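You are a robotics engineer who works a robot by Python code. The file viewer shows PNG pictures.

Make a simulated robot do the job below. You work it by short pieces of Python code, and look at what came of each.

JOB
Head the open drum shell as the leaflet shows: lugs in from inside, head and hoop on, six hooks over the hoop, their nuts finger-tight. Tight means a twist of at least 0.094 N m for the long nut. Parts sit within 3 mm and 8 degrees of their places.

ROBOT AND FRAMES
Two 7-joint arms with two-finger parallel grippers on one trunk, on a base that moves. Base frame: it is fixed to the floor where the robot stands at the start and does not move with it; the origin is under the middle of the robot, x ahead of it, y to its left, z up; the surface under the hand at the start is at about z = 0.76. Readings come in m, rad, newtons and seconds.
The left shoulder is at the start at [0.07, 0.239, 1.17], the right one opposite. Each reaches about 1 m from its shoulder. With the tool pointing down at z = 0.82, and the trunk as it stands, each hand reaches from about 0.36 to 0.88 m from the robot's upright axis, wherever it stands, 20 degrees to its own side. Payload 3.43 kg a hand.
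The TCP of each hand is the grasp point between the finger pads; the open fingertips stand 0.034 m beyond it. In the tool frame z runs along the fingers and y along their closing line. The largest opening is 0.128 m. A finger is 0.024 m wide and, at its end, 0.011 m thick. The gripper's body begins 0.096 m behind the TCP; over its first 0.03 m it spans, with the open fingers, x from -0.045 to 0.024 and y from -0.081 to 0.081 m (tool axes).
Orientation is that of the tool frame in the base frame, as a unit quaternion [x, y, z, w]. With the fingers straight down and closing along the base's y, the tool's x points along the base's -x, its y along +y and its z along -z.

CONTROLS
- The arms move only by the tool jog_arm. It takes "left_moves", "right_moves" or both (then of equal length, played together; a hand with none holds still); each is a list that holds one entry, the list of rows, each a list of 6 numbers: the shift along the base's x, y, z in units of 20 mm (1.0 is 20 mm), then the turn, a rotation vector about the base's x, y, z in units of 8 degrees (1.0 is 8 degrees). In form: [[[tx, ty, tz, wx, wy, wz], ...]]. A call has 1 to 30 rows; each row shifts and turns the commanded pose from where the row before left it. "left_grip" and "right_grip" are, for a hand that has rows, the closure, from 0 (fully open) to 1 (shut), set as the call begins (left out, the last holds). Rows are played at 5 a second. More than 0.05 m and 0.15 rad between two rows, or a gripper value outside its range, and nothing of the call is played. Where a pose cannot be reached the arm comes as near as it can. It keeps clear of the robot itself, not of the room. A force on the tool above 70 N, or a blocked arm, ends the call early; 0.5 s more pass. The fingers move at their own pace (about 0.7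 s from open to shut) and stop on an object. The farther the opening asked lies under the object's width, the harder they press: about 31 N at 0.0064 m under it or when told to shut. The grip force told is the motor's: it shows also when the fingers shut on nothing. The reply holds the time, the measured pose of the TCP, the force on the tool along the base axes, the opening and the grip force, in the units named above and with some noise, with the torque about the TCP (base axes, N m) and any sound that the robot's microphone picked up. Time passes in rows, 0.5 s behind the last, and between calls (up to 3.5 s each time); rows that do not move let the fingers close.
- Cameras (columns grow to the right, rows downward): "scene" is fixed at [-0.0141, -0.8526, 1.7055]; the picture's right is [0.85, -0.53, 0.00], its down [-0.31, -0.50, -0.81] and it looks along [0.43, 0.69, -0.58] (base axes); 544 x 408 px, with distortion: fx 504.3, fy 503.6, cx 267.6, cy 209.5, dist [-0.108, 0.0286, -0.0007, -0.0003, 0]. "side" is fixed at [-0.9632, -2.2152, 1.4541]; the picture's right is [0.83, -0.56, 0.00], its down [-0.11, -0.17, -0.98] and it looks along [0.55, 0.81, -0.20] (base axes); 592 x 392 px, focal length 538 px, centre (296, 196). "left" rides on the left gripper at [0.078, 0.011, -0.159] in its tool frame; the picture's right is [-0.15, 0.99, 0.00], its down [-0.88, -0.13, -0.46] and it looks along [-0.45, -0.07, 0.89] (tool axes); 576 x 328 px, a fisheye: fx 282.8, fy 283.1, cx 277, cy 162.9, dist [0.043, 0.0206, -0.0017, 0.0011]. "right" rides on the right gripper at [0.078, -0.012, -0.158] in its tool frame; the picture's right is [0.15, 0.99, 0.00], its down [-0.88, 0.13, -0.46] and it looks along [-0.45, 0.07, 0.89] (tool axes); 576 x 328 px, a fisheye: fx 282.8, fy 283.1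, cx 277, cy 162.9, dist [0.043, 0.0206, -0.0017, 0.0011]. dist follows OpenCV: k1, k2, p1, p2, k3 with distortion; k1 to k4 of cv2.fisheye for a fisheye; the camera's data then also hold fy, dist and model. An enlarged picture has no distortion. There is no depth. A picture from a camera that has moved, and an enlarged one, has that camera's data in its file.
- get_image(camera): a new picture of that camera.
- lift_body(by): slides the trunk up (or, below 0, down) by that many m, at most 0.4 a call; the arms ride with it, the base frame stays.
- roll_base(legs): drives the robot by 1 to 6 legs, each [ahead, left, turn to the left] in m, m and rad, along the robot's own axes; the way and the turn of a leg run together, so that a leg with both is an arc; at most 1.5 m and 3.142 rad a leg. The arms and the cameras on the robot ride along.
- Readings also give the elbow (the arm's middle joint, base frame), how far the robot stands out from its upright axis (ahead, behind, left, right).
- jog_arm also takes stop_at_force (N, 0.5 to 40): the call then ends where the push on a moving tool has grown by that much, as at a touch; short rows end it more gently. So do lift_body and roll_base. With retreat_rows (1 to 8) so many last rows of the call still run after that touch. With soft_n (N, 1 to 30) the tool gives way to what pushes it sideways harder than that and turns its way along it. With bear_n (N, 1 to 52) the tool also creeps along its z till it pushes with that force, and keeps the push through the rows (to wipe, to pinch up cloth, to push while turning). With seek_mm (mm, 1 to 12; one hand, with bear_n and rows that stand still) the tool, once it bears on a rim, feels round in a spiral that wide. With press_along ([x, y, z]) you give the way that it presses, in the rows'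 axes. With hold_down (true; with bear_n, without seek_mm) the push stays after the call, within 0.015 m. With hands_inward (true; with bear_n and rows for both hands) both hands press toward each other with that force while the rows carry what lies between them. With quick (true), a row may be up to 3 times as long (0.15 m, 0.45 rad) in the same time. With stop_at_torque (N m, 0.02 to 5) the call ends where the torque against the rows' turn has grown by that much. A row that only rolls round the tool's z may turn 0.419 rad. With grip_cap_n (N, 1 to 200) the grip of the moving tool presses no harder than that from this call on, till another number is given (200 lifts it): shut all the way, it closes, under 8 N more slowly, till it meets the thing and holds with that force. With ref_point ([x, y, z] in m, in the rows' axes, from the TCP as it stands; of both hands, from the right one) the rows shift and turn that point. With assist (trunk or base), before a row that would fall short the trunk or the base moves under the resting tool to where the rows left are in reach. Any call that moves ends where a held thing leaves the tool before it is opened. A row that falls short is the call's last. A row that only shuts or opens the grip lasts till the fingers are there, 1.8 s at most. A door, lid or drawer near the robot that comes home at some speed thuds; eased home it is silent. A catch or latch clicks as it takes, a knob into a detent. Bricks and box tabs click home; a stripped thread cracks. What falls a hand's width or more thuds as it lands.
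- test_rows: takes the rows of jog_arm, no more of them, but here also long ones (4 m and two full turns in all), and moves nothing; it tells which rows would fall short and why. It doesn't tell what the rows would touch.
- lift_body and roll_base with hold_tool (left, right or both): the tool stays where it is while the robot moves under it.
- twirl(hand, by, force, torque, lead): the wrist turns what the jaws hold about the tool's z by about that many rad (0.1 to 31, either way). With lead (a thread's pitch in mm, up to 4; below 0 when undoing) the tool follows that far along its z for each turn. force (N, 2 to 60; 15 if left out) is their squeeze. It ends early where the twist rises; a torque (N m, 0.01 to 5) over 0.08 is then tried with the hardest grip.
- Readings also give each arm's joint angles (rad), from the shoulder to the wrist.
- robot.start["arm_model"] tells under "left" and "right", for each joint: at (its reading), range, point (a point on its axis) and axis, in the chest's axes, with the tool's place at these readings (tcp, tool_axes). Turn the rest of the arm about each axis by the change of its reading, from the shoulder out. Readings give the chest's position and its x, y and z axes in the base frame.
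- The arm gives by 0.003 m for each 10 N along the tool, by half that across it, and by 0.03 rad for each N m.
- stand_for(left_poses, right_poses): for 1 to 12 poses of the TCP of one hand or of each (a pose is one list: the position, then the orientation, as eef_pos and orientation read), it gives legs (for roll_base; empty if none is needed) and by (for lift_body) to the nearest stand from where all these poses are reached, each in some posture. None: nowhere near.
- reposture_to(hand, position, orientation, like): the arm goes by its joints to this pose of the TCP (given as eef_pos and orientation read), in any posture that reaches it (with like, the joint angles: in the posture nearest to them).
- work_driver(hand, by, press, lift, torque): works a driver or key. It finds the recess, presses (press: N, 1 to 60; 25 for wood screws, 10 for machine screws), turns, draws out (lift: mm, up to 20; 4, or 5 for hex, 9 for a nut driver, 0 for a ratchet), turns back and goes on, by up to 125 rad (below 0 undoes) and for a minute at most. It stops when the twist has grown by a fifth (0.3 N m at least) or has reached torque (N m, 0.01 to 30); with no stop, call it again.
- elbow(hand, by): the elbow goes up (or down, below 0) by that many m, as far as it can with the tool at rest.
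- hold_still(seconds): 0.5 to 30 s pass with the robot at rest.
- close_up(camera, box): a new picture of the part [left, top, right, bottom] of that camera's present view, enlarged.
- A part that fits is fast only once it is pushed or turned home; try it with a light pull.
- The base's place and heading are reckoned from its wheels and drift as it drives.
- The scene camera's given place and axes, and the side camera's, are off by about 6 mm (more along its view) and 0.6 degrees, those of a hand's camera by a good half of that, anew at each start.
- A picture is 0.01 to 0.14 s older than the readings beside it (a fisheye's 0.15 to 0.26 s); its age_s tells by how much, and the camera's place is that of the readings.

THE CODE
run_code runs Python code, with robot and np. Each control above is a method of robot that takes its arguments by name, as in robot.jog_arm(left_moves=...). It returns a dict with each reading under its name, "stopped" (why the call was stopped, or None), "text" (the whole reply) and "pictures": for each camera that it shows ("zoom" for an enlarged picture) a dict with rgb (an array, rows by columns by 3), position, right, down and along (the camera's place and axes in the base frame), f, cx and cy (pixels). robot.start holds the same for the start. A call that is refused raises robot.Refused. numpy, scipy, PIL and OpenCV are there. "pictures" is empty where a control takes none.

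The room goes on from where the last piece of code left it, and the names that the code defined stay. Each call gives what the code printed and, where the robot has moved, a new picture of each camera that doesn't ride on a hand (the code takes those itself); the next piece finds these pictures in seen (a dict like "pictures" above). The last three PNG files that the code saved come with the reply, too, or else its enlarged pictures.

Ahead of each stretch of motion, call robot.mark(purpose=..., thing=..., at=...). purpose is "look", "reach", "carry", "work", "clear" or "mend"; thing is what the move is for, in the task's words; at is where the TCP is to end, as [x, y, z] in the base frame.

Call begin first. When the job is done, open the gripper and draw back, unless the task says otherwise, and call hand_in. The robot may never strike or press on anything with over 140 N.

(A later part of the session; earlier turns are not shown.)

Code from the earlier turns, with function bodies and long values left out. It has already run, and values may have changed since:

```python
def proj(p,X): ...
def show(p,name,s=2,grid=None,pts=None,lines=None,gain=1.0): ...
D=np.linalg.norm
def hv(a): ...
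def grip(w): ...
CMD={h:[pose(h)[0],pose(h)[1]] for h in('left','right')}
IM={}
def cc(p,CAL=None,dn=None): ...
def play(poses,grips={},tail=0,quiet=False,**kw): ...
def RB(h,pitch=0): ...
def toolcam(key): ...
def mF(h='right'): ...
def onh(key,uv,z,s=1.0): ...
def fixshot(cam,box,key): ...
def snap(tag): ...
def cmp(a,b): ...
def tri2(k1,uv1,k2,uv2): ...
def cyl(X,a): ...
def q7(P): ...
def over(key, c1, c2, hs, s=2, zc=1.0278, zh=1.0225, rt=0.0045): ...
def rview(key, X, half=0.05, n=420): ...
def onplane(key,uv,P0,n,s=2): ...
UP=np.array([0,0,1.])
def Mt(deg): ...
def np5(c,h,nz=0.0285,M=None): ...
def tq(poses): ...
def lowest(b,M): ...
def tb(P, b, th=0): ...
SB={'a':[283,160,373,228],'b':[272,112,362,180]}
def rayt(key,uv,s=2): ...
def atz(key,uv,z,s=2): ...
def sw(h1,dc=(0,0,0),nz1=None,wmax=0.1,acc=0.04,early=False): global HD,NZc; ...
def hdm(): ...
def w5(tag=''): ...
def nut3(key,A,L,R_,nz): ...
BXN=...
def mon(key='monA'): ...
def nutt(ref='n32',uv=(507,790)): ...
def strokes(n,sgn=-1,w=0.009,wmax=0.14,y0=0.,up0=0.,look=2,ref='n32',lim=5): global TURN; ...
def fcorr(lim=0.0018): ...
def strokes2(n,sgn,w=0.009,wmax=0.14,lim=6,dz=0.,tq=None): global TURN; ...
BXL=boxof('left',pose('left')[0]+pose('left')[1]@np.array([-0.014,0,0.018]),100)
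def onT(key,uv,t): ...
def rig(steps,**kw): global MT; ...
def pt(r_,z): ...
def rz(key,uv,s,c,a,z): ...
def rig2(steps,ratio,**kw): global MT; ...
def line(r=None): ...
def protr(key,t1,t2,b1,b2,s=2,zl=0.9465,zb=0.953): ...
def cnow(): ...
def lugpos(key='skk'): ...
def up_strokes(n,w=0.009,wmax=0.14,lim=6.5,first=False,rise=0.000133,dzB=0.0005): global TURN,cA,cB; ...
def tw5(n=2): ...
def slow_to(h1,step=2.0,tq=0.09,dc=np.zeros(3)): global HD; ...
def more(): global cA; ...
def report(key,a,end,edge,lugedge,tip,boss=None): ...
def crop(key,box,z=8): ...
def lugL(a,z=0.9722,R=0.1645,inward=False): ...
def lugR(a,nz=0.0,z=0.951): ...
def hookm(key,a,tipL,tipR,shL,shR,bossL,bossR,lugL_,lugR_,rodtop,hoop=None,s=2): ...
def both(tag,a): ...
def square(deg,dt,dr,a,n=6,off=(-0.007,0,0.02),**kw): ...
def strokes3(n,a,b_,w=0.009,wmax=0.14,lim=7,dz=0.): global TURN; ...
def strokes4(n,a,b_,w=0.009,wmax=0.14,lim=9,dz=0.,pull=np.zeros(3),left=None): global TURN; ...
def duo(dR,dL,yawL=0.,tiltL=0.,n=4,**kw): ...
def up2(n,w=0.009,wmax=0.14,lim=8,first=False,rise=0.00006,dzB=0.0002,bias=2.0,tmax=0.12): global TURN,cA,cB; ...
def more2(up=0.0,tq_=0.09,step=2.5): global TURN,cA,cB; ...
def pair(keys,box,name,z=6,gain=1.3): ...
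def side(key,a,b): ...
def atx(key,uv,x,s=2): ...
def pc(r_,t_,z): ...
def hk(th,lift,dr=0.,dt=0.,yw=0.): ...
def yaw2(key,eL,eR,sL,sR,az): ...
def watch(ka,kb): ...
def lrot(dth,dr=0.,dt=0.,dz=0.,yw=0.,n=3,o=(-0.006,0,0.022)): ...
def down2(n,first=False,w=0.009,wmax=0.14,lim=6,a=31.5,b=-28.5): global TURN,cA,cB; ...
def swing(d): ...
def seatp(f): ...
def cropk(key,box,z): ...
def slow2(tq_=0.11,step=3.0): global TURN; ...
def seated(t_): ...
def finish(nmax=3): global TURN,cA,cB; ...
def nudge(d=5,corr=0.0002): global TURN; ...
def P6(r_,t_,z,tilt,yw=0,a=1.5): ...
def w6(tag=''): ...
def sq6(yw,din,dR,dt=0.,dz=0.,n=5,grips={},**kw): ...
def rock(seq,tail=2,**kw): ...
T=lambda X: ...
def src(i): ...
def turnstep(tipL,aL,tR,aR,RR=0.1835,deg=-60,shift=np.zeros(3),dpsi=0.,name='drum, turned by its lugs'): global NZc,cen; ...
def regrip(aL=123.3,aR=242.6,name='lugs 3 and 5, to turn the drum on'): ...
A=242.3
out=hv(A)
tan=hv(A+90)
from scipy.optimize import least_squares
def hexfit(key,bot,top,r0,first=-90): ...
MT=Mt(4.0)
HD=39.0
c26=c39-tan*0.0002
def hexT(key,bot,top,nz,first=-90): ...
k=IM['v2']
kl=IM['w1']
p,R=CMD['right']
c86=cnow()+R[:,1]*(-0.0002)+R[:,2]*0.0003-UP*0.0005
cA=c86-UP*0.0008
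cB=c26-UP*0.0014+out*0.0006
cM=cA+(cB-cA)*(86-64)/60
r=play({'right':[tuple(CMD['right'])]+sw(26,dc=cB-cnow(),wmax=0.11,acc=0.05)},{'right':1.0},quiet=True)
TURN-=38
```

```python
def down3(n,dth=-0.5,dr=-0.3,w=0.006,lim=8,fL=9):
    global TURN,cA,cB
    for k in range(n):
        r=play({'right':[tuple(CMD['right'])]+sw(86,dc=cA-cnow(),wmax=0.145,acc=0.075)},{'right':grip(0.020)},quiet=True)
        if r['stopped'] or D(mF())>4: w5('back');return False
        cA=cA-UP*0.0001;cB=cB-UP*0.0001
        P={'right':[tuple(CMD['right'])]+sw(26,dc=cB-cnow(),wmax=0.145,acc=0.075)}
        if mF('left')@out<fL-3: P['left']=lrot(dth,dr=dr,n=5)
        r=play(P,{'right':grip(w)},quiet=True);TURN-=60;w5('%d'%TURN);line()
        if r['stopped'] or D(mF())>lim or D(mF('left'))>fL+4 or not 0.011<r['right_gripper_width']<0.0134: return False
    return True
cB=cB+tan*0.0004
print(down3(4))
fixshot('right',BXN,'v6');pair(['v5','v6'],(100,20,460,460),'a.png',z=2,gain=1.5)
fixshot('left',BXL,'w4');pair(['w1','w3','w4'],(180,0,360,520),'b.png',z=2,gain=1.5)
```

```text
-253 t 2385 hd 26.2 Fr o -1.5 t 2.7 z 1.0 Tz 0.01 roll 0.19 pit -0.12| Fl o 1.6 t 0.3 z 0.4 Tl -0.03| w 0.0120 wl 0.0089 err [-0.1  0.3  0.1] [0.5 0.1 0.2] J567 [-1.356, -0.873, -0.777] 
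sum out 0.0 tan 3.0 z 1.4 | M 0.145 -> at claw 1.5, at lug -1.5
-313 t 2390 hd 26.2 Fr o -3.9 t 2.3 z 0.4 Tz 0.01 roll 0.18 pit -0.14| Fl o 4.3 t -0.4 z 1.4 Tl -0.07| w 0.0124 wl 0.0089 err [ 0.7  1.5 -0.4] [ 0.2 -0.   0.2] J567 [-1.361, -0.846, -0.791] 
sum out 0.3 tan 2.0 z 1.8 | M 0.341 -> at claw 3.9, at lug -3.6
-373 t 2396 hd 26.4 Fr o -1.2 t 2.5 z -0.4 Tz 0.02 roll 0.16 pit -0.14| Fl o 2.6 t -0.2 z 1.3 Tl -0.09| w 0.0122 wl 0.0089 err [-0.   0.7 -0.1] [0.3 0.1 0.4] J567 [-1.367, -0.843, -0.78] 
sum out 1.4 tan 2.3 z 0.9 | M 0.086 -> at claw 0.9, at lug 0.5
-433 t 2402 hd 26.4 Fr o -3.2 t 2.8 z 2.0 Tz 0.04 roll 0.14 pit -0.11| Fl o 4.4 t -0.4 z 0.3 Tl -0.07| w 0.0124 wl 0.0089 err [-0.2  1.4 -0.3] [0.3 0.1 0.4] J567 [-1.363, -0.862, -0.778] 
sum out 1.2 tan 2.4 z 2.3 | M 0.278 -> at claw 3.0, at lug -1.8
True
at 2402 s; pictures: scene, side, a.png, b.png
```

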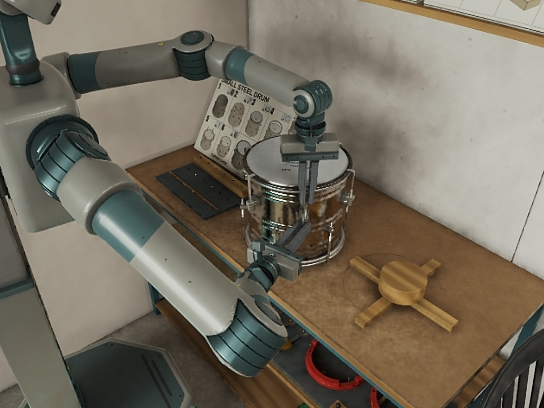

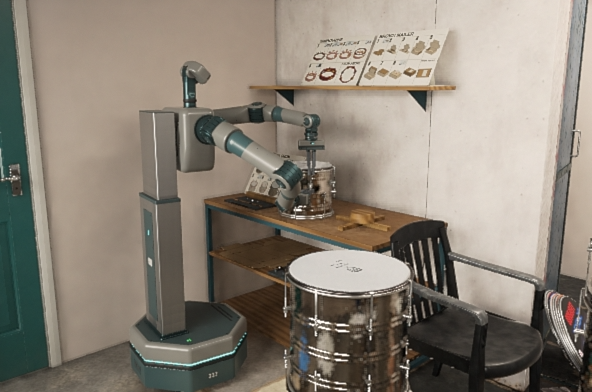

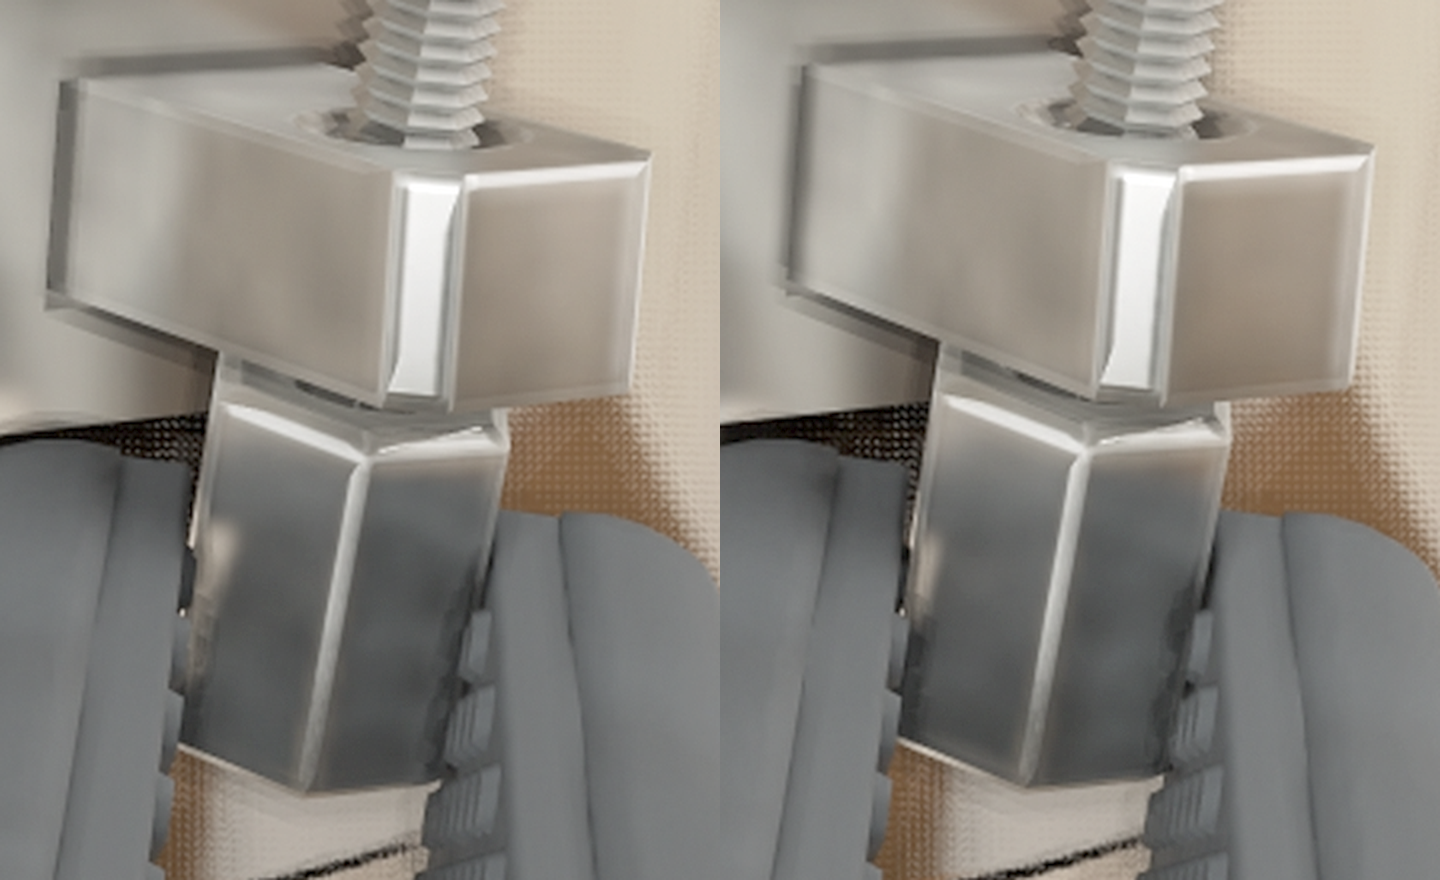

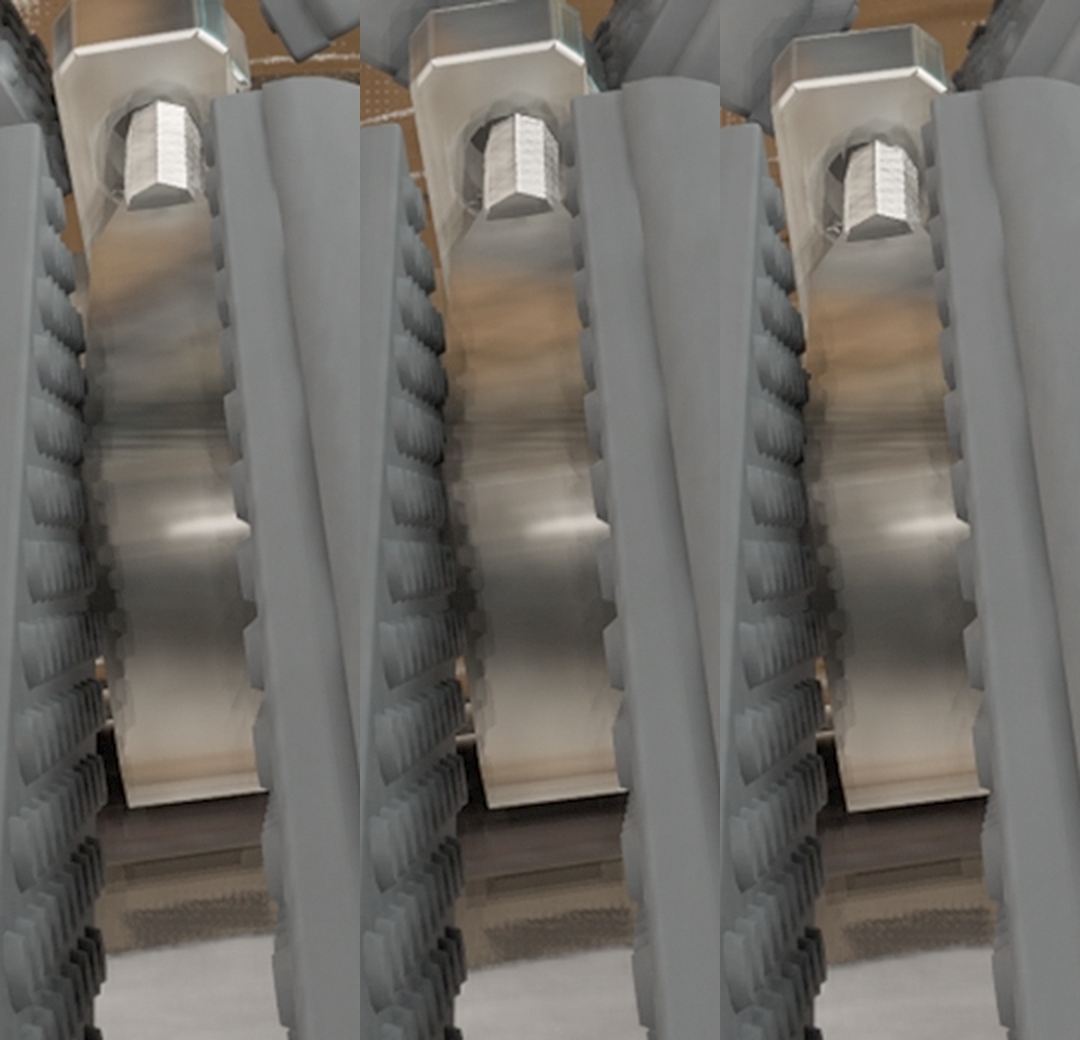

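```python
cB=cB+out*0.0003+tan*0.0003;cA=cA-out*0.0006
print(down3(3,dth=0,dr=-0.3,fL=8.5))
fixshot('right',BXN,'v7');pair(['v6','v7'],(100,20,460,460),'a.png',z=2,gain=1.5)
fixshot('left',BXL,'w5');pair(['w1','w4','w5'],(180,0,360,520),'b.png',z=2,gain=1.5)
fixshot('scene',SB['a'],'mA2');pair(['mA0','mA1','mA2'],(80,150,180,408),'c.png',z=4)
```

```text
-493 t 2409 hd 26.2 Fr o -2.6 t 2.9 z 1.2 Tz 0.02 roll 0.18 pit -0.10| Fl o 3.9 t -1.2 z 1.5 Tl -0.04| w 0.0121 wl 0.0089 err [ 0.3  3.  -1.9] [0.4 0.  0.3] J567 [-1.363, -0.876, -0.771] 
sum out 1.4 tan 1.7 z 2.7 | M 0.271 -> at claw 2.8, at lug -1.5
-553 t 2416 hd 26.4 Fr o -2.6 t 1.1 z 0.3 Tz 0.03 roll 0.11 pit -0.15| Fl o 2.6 t 0.4 z 2.0 Tl -0.06| w 0.0125 wl 0.0089 err [ 0.   1.8 -1.6] [ 0.2 -0.1  0.4] J567 [-1.372, -0.848, -0.784] 
sum out 0.0 tan 1.5 z 2.3 | M 0.053 -> at claw 0.2, at lug -0.2
-613 t 2421 hd 26.4 Fr o -3.2 t -1.1 z -0.5 Tz 0.01 roll 0.07 pit -0.16| Fl o 2.5 t 0.2 z 0.7 Tl -0.05| w 0.0120 wl 0.0089 err [-0.4  1.7 -1.7] [0.3 0.1 0.4] J567 [-1.367, -0.859, -0.777] 
sum out -0.7 tan -1.0 z 0.2 | M 0.001 -> at claw -0.0, at lug -0.7
True
at 2421 s; pictures: scene, side, a.png, b.png, c.png
```

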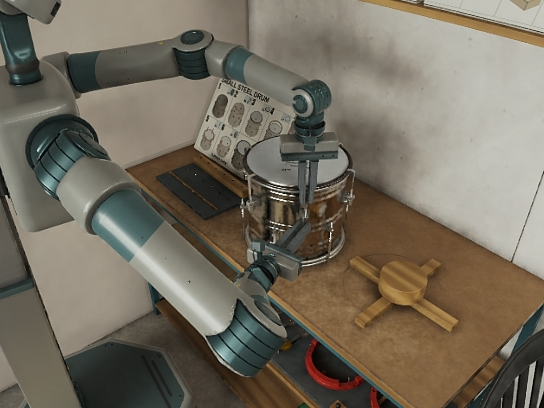

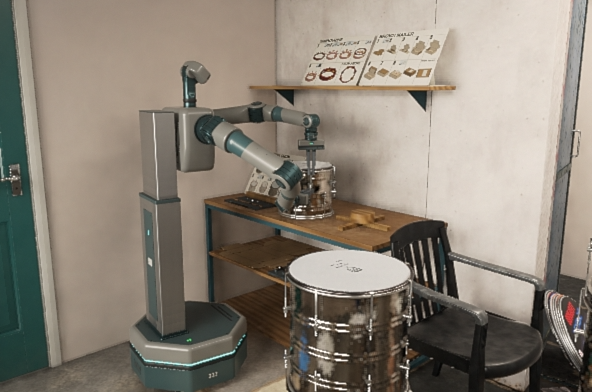

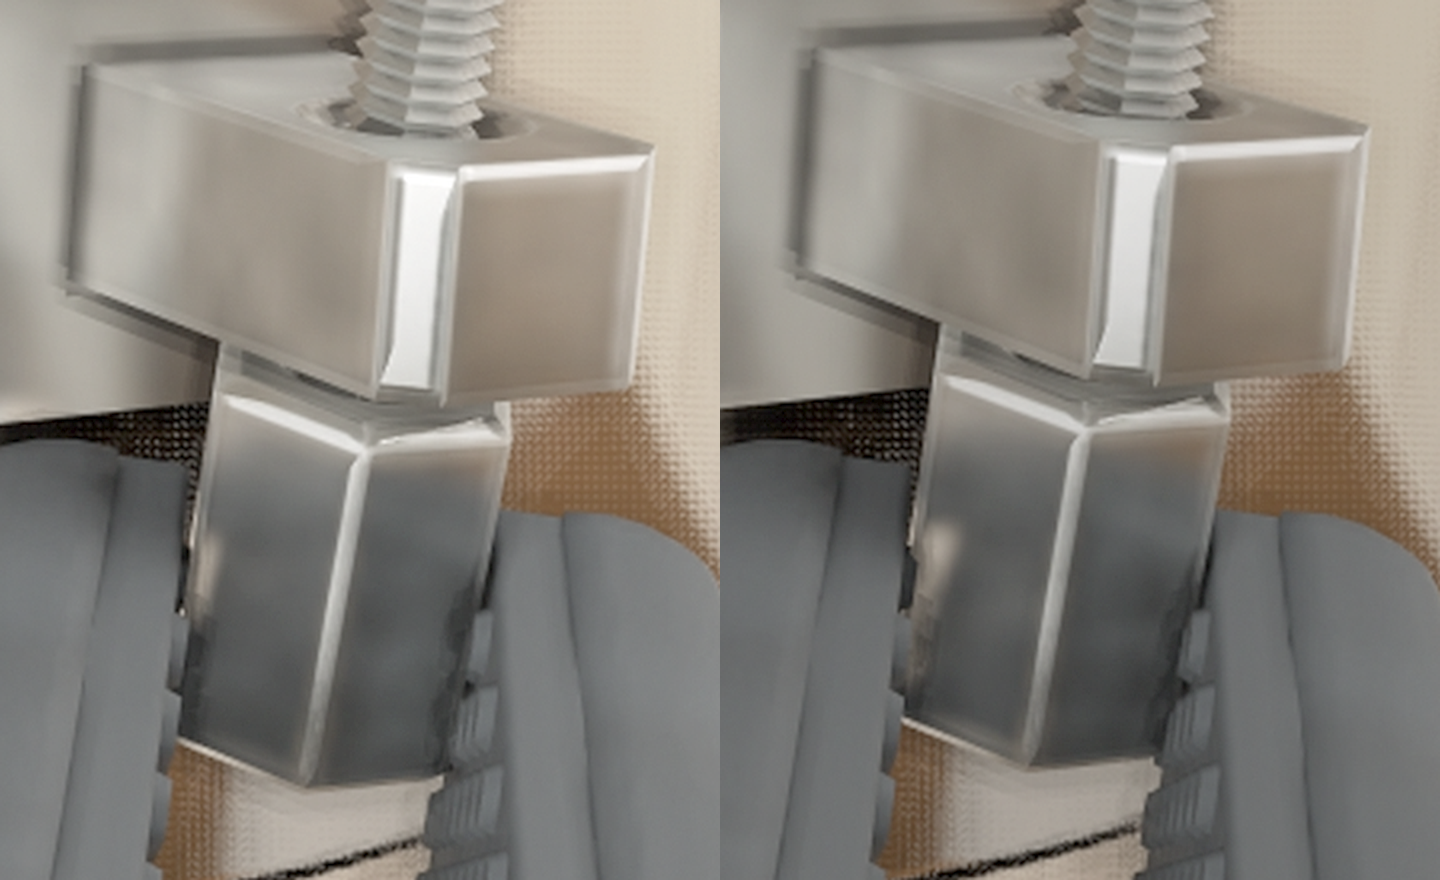

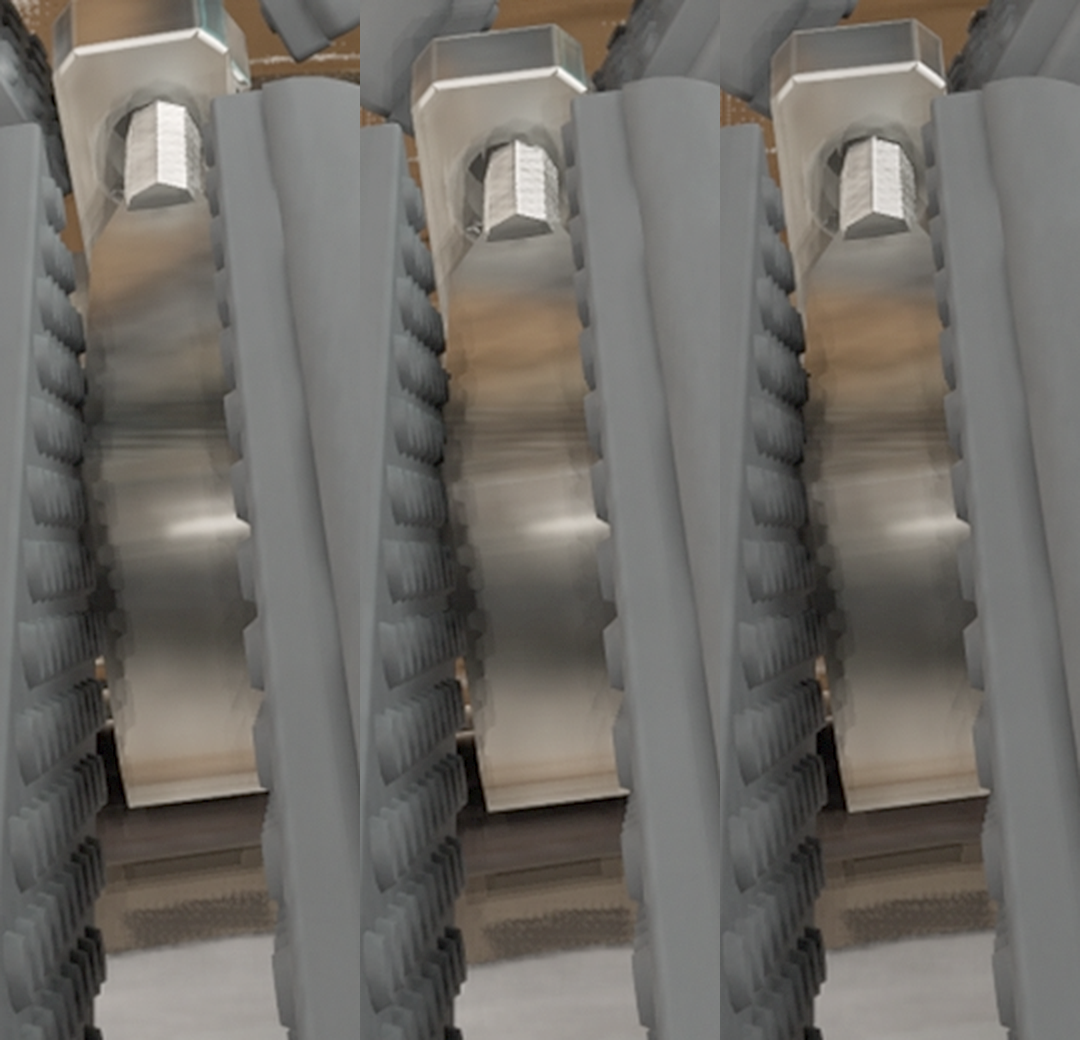

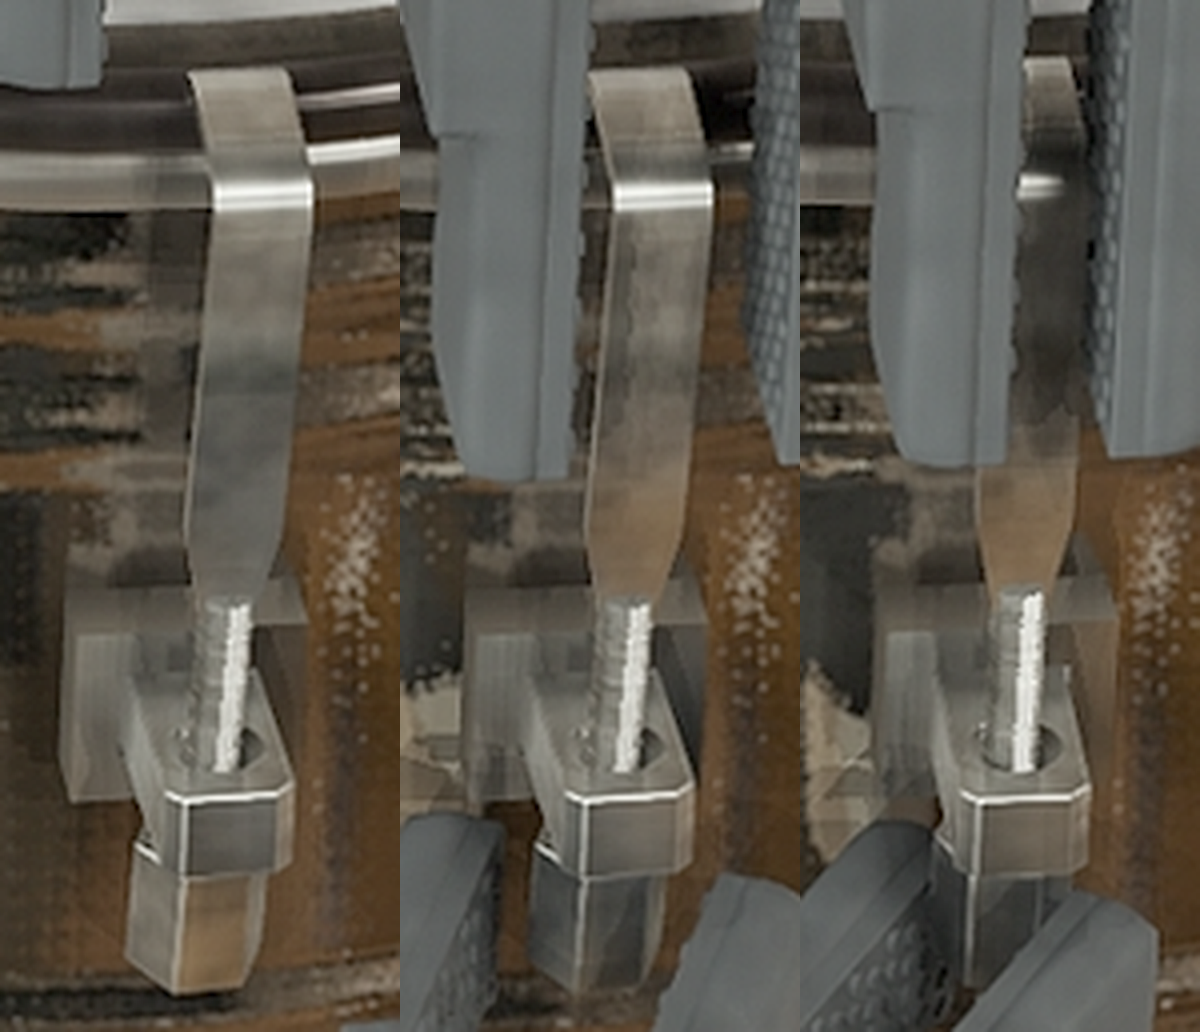

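```python
fixshot('left',[236,150,336,250],'w5b');show(cc(IM['w5b']),'a.png',s=2,gain=1.6)
def clawr(key,eL,eR,head,tip=None):
    k=IM[key];E=(onh(key,eL,1.0278,2)+onh(key,eR,1.0278,2))/2;H=onh(key,head,1.022,2)
    print(key,'claw',cyl(E,A),'head edge',cyl(H,A),'gap %.1f'%((E-H)@out*1e3),'tilt %.1f'%np.degrees(np.arcsin(-k['R'][:,2]@out)),'tcp',cyl(k['tcp'],A))
    if tip: print('  lug tip',cyl((onh(key,tip[0],0.9485,2)+onh(key,tip[1],0.9485,2))/2,A))
clawr('w0',(485,806),(650,785),(580,932),[(443,47),(569,28)])
clawr('w4',(486,813),(640,793),(580,950),[(431,86),(560,66)])
clawr('w5',(488,812),(640,793),(580,944),[(431,80),(560,61)])
A0=A;A=122.7;out=hv(A);clawr('h3x',(557,900),(676,890),(620,993));A=122.0;out=hv(A);clawr('h2c',(555,940),(673,933),(620,1033));A=A0;out=hv(A)
```

```text
w0 claw r 146.6 t 2.8 z 1027.8 head edge r 132.3 t 3.4 z 1022.0 gap 14.3 tilt 3.0 tcp r 169.8 t 3.0 z 1034.4
  lug tip r 165.6 t 3.5 z 948.5
w4 claw r 146.2 t 2.5 z 1027.8 head edge r 131.6 t 2.9 z 1022.0 gap 14.6 tilt 0.6 tcp r 170.0 t 2.3 z 1035.9
  lug tip r 165.8 t 3.3 z 948.5
w5 claw r 145.4 t 0.9 z 1027.8 head edge r 131.3 t 1.4 z 1022.0 gap 14.1 tilt 0.5 tcp r 169.2 t 0.7 z 1036.0
  lug tip r 165.6 t 2.3 z 948.5
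h3x claw r 140.8 t 0.2 z 1027.8 head edge r 128.8 t 1.2 z 1022.0 gap 12.0 tilt 0.1 tcp r 165.0 t 0.8 z 1084.1
h2c claw r 137.2 t -0.2 z 1027.8 head edge r 125.1 t 0.7 z 1022.0 gap 12.2 tilt 0.0 tcp r 164.9 t 0.6 z 1085.6
at 2421 s; pictures: a.png
```

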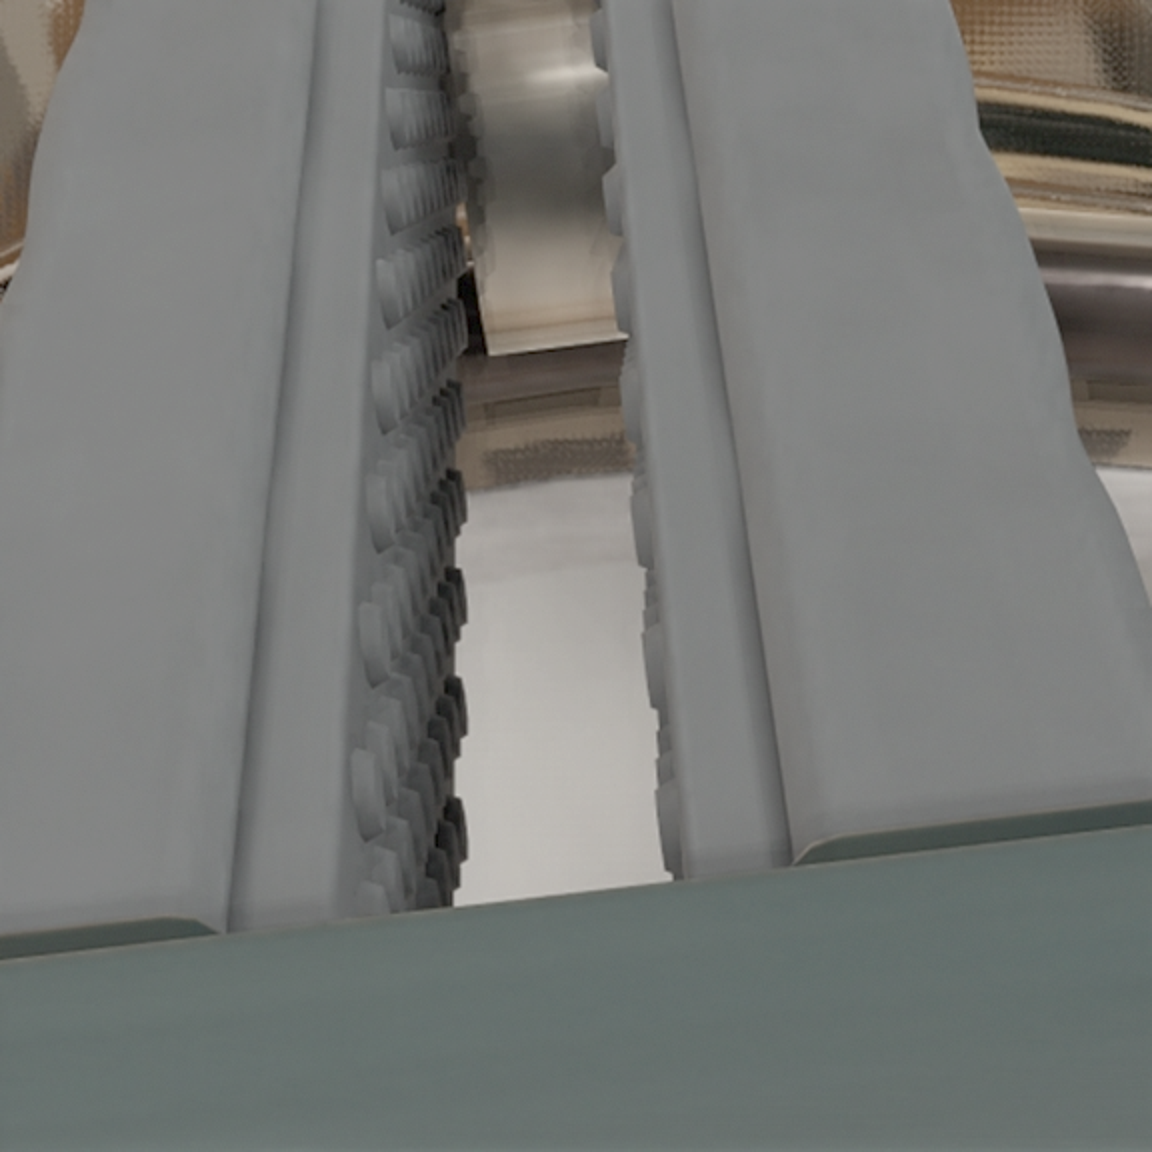

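```python
def swing6(dL,dR,lift=0.,liftR=None,pull=0.,n=6,din=0.,**kw):
    global MT
    pl_,Rl_=CMD['left'];pr_,Rr_=CMD['right'];piv=pc(157.6,1,940);liftR=lift if liftR is None else liftR;P={'left':[],'right':[]}
    for f in np.linspace(0,1,n+1)[1:]:
        g=min(1,2.5*f);Q=Mt(dL*f);Q2=Mt(dR*f)
        P['left'].append((piv+Q@(pl_-piv)+UP*lift*1e-3*g-out*din*1e-3*f,Q@Rl_));P['right'].append((piv+Q2@(pr_-piv)+UP*liftR*1e-3*g+out*pull*1e-3*f,Q2@Rr_))
    r=play(P,quiet=True,tail=2,**kw);MT=CMD['right'][1]@RB(HD).T;w5('swing');line();return r
robot.mark(purpose='mend',thing='claw of hook 6, over the hoop',at=list(map(float,CMD['left'][0]-out*0.007)))
r=swing6(-2.8,-2.6,lift=0.9,n=6,stop_at_force=8)
fixshot('left',BXL,'w6');pair(['w5','w6'],(180,0,360,540),'b.png',z=2,gain=1.5)
fixshot('right',BXN,'v8');pair(['v7','v8'],(100,20,460,460),'a.png',z=2,gain=1.5)
```

```text
swing t 2423 hd 26.4 Fr o -3.7 t 1.3 z -0.7 Tz -0.01 roll 0.19 pit 0.02| Fl o 8.8 t 0.5 z 1.5 Tl -0.03| w 0.0120 wl 0.0089 err [-1.4  2.4 -0.8] [ 0.4 -0.2  0.4] J567 [-1.314, -0.836, -0.841] 
sum out 5.0 tan 1.8 z 0.8 | M 1.187 -> at claw 14.5, at lug -9.5
at 2423 s; pictures: scene, side, b.png, a.png
```

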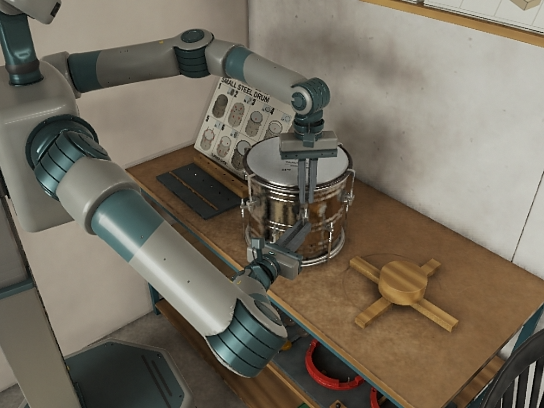

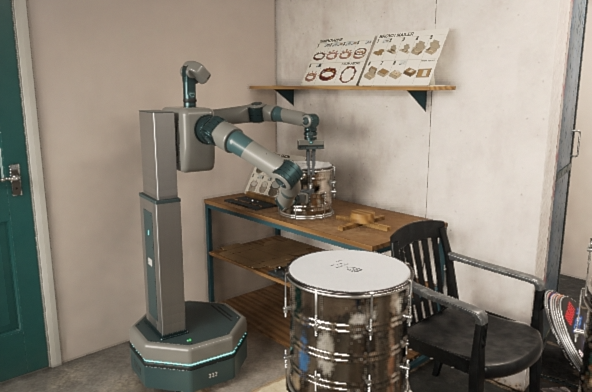

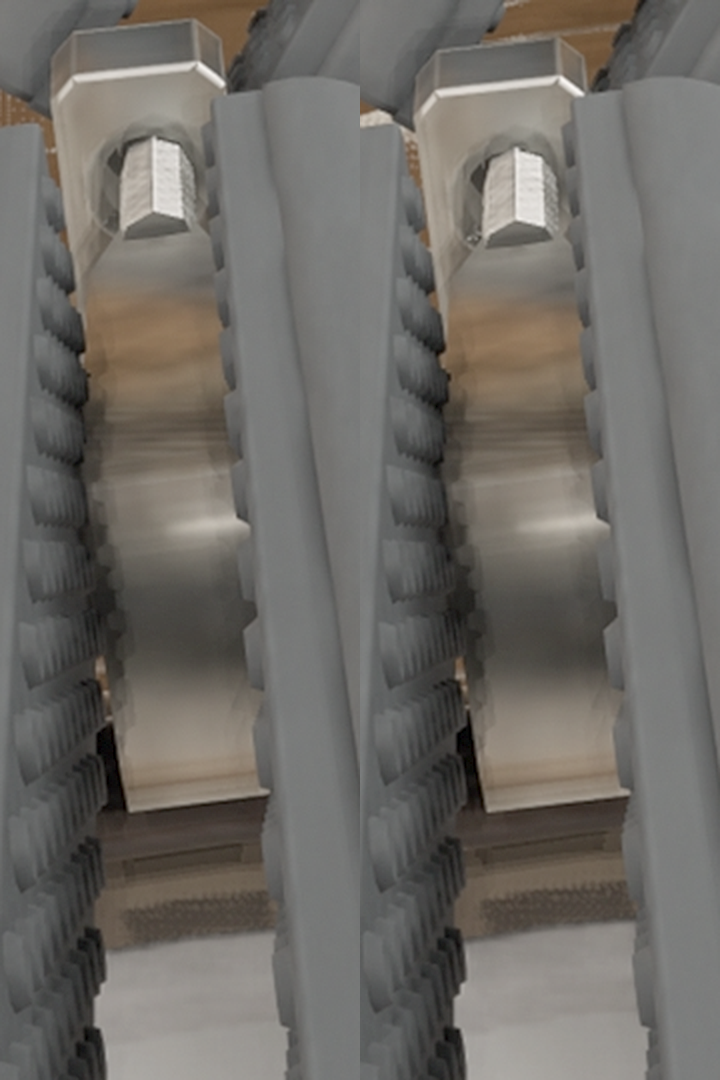

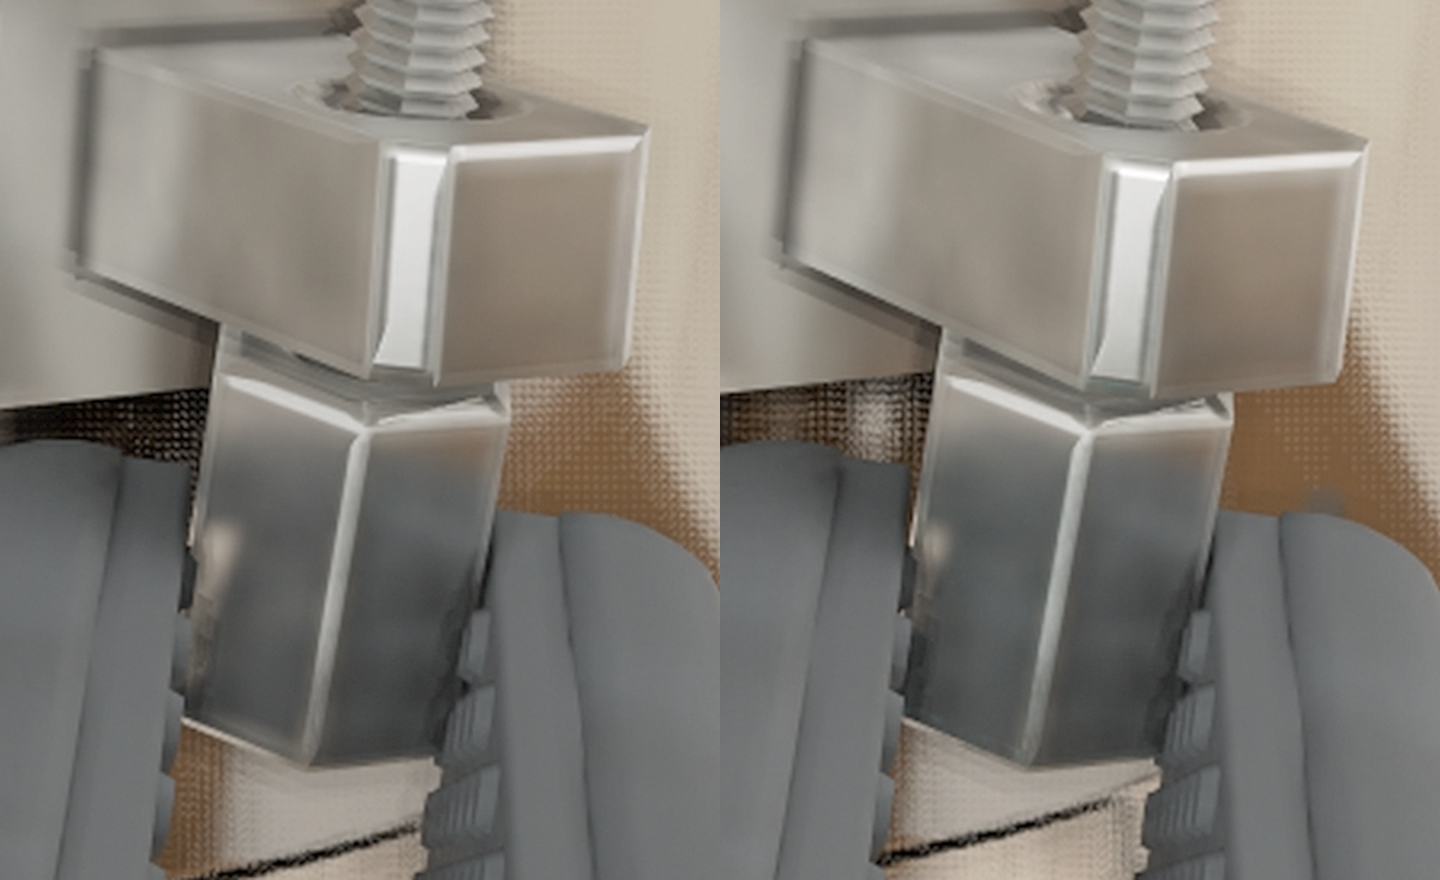

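```python
dc=cnow()-cB;print(dc*1e3);cB=cB+dc-out*0.0003;cA=cA+dc+UP*0.0002
robot.mark(purpose='mend',thing='nut of hook 6, to slacken it',at=list(map(float,CMD['right'][0])))
print(down3(3,dth=0,dr=-0.3,fL=9.5))
fixshot('left',BXL,'w7');pair(['w5','w6','w7'],(180,0,360,540),'b.png',z=2,gain=1.5)
fixshot('right',BXN,'v9');pair(['v8','v9'],(100,20,460,460),'a.png',z=2,gain=1.5)
```

```text
[-0.4642 -0.8843  0.8736]
-673 t 2429 hd 26.6 Fr o -4.0 t 0.9 z -0.1 Tz 0.03 roll 0.20 pit -0.00| Fl o 7.0 t 1.2 z 1.1 Tl -0.11| w 0.0123 wl 0.0089 err [-1.5  1.5 -0.9] [0.3 0.2 0.6] J567 [-1.314, -0.819, -0.843] 
sum out 3.0 tan 2.2 z 1.0 | M 0.642 -> at claw 7.7, at lug -4.7
-733 t 2434 hd 26.2 Fr o -4.3 t -0.4 z 0.1 Tz 0.04 roll 0.13 pit -0.13| Fl o 8.1 t 1.9 z 1.4 Tl -0.08| w 0.0121 wl 0.0089 err [ 0.5  0.9 -1.8] [0.4 0.1 0.2] J567 [-1.311, -0.829, -0.841] 
sum out 3.7 tan 1.5 z 1.5 | M 0.656 -> at claw 7.8, at lug -4.1
-793 t 2440 hd 26.2 Fr o -4.4 t -1.5 z -0.6 Tz 0.05 roll 0.13 pit -0.14| Fl o 4.3 t 2.0 z 1.6 Tl -0.07| w 0.0121 wl 0.0089 err [-0.3  2.  -1.2] [0.1 0.1 0.2] J567 [-1.302, -0.84, -0.845] 
sum out -0.1 tan 0.5 z 1.0 | M 0.126 -> at claw 1.4, at lug -1.5
True
at 2440 s; pictures: scene, side, b.png, a.png
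```

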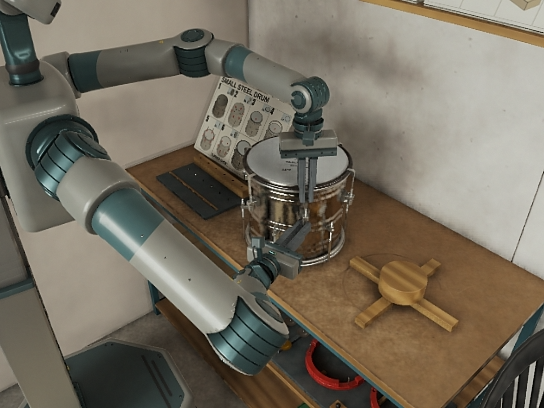

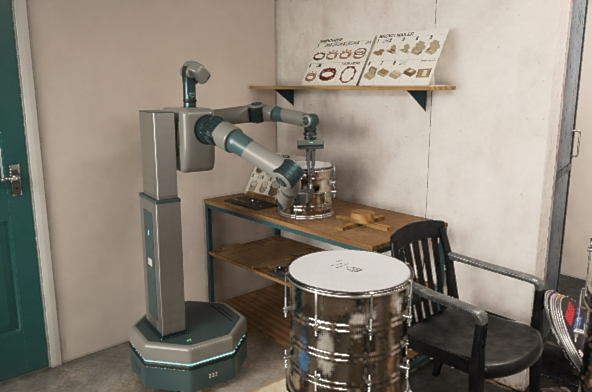

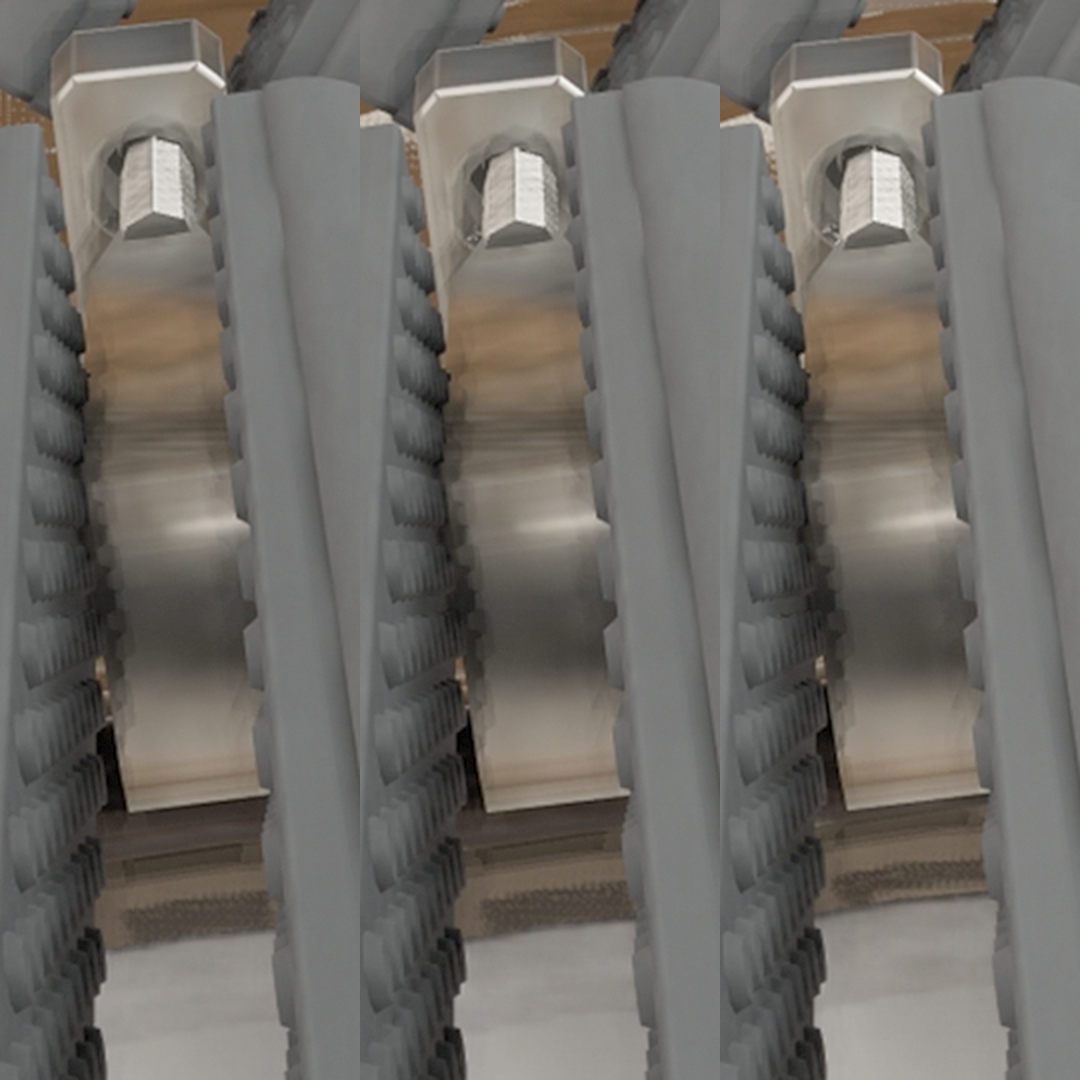

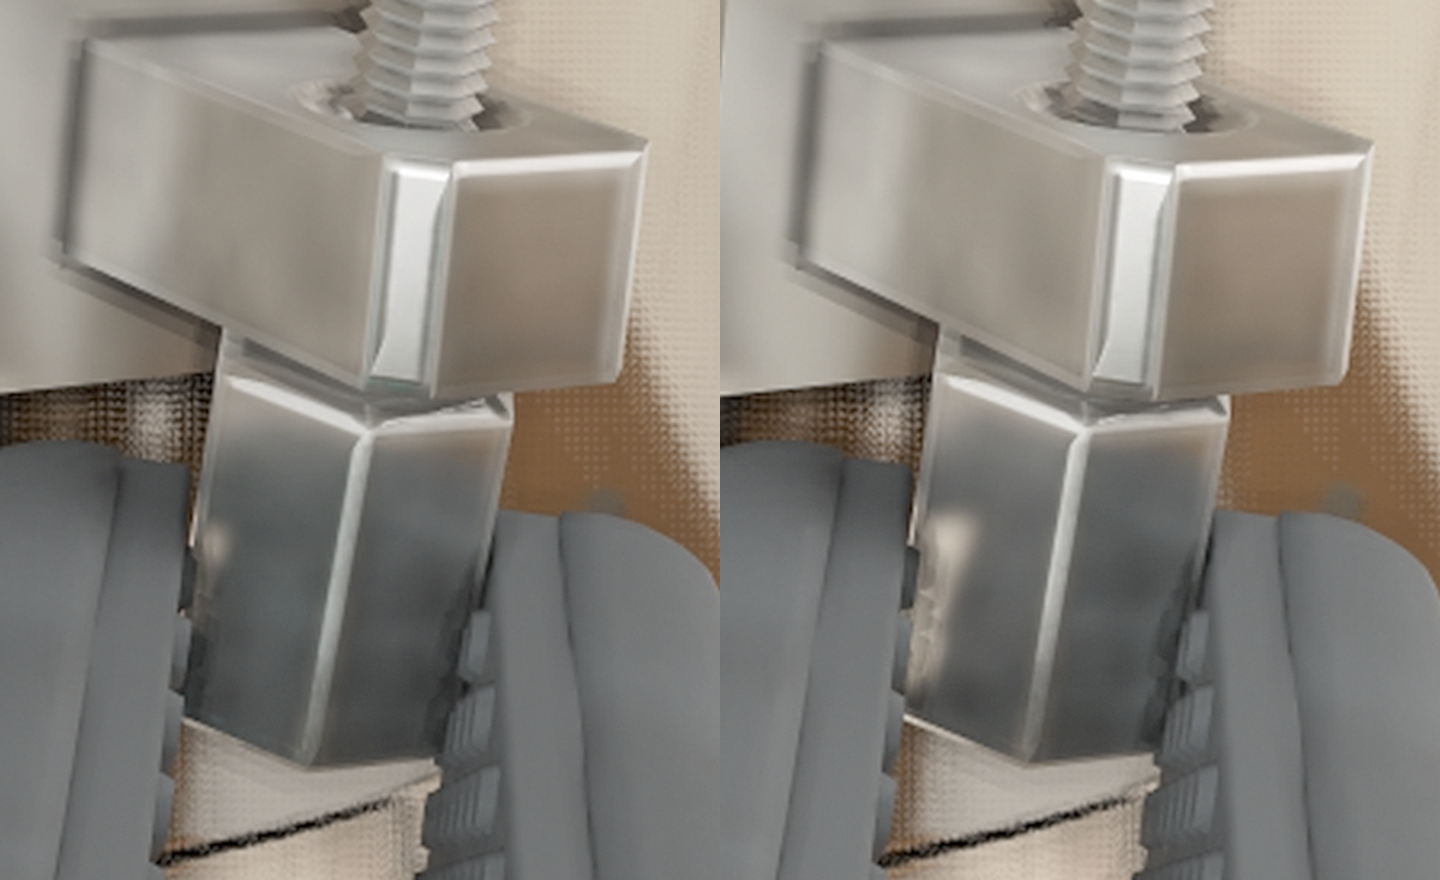

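```python
clawr('w7',(487,811),(640,792),(570,903),[(431,93),(558,74)])
robot.mark(purpose='mend',thing='claw of hook 6, over the hoop',at=list(map(float,CMD['left'][0]-out*0.004)))
r=swing6(-1.9,-1.4,lift=0.0,liftR=0.0,pull=-0.3,n=5,stop_at_force=8)
fixshot('left',BXL,'w8');pair(['w7','w8','h3w','q6j'],(200,260,340,520),'b.png',z=3,gain=1.5)
fixshot('right',BXN,'v10');pair(['v9','v10'],(100,20,460,460),'a.png',z=2,gain=1.5)
```

```text
w7 claw r 142.5 t 2.6 z 1027.8 head edge r 132.2 t 3.4 z 1022.0 gap 10.3 tilt -2.5 tcp r 165.4 t 2.3 z 1036.4
  lug tip r 165.2 t 4.7 z 948.5
swing t 2442 hd 26.5 Fr o -2.6 t -0.1 z -0.0 Tz 0.04 roll 0.06 pit -0.17| Fl o 3.2 t 0.1 z 2.3 Tl -0.06| w 0.0122 wl 0.0089 err [-0.4  2.2 -1.5] [0.1 0.3 0.5] J567 [-1.269, -0.822, -0.881] 
sum out 0.6 tan -0.0 z 2.3 | M -0.040 -> at claw -0.9, at lug 1.5
at 2442 s; pictures: scene, side, b.png, a.png
```

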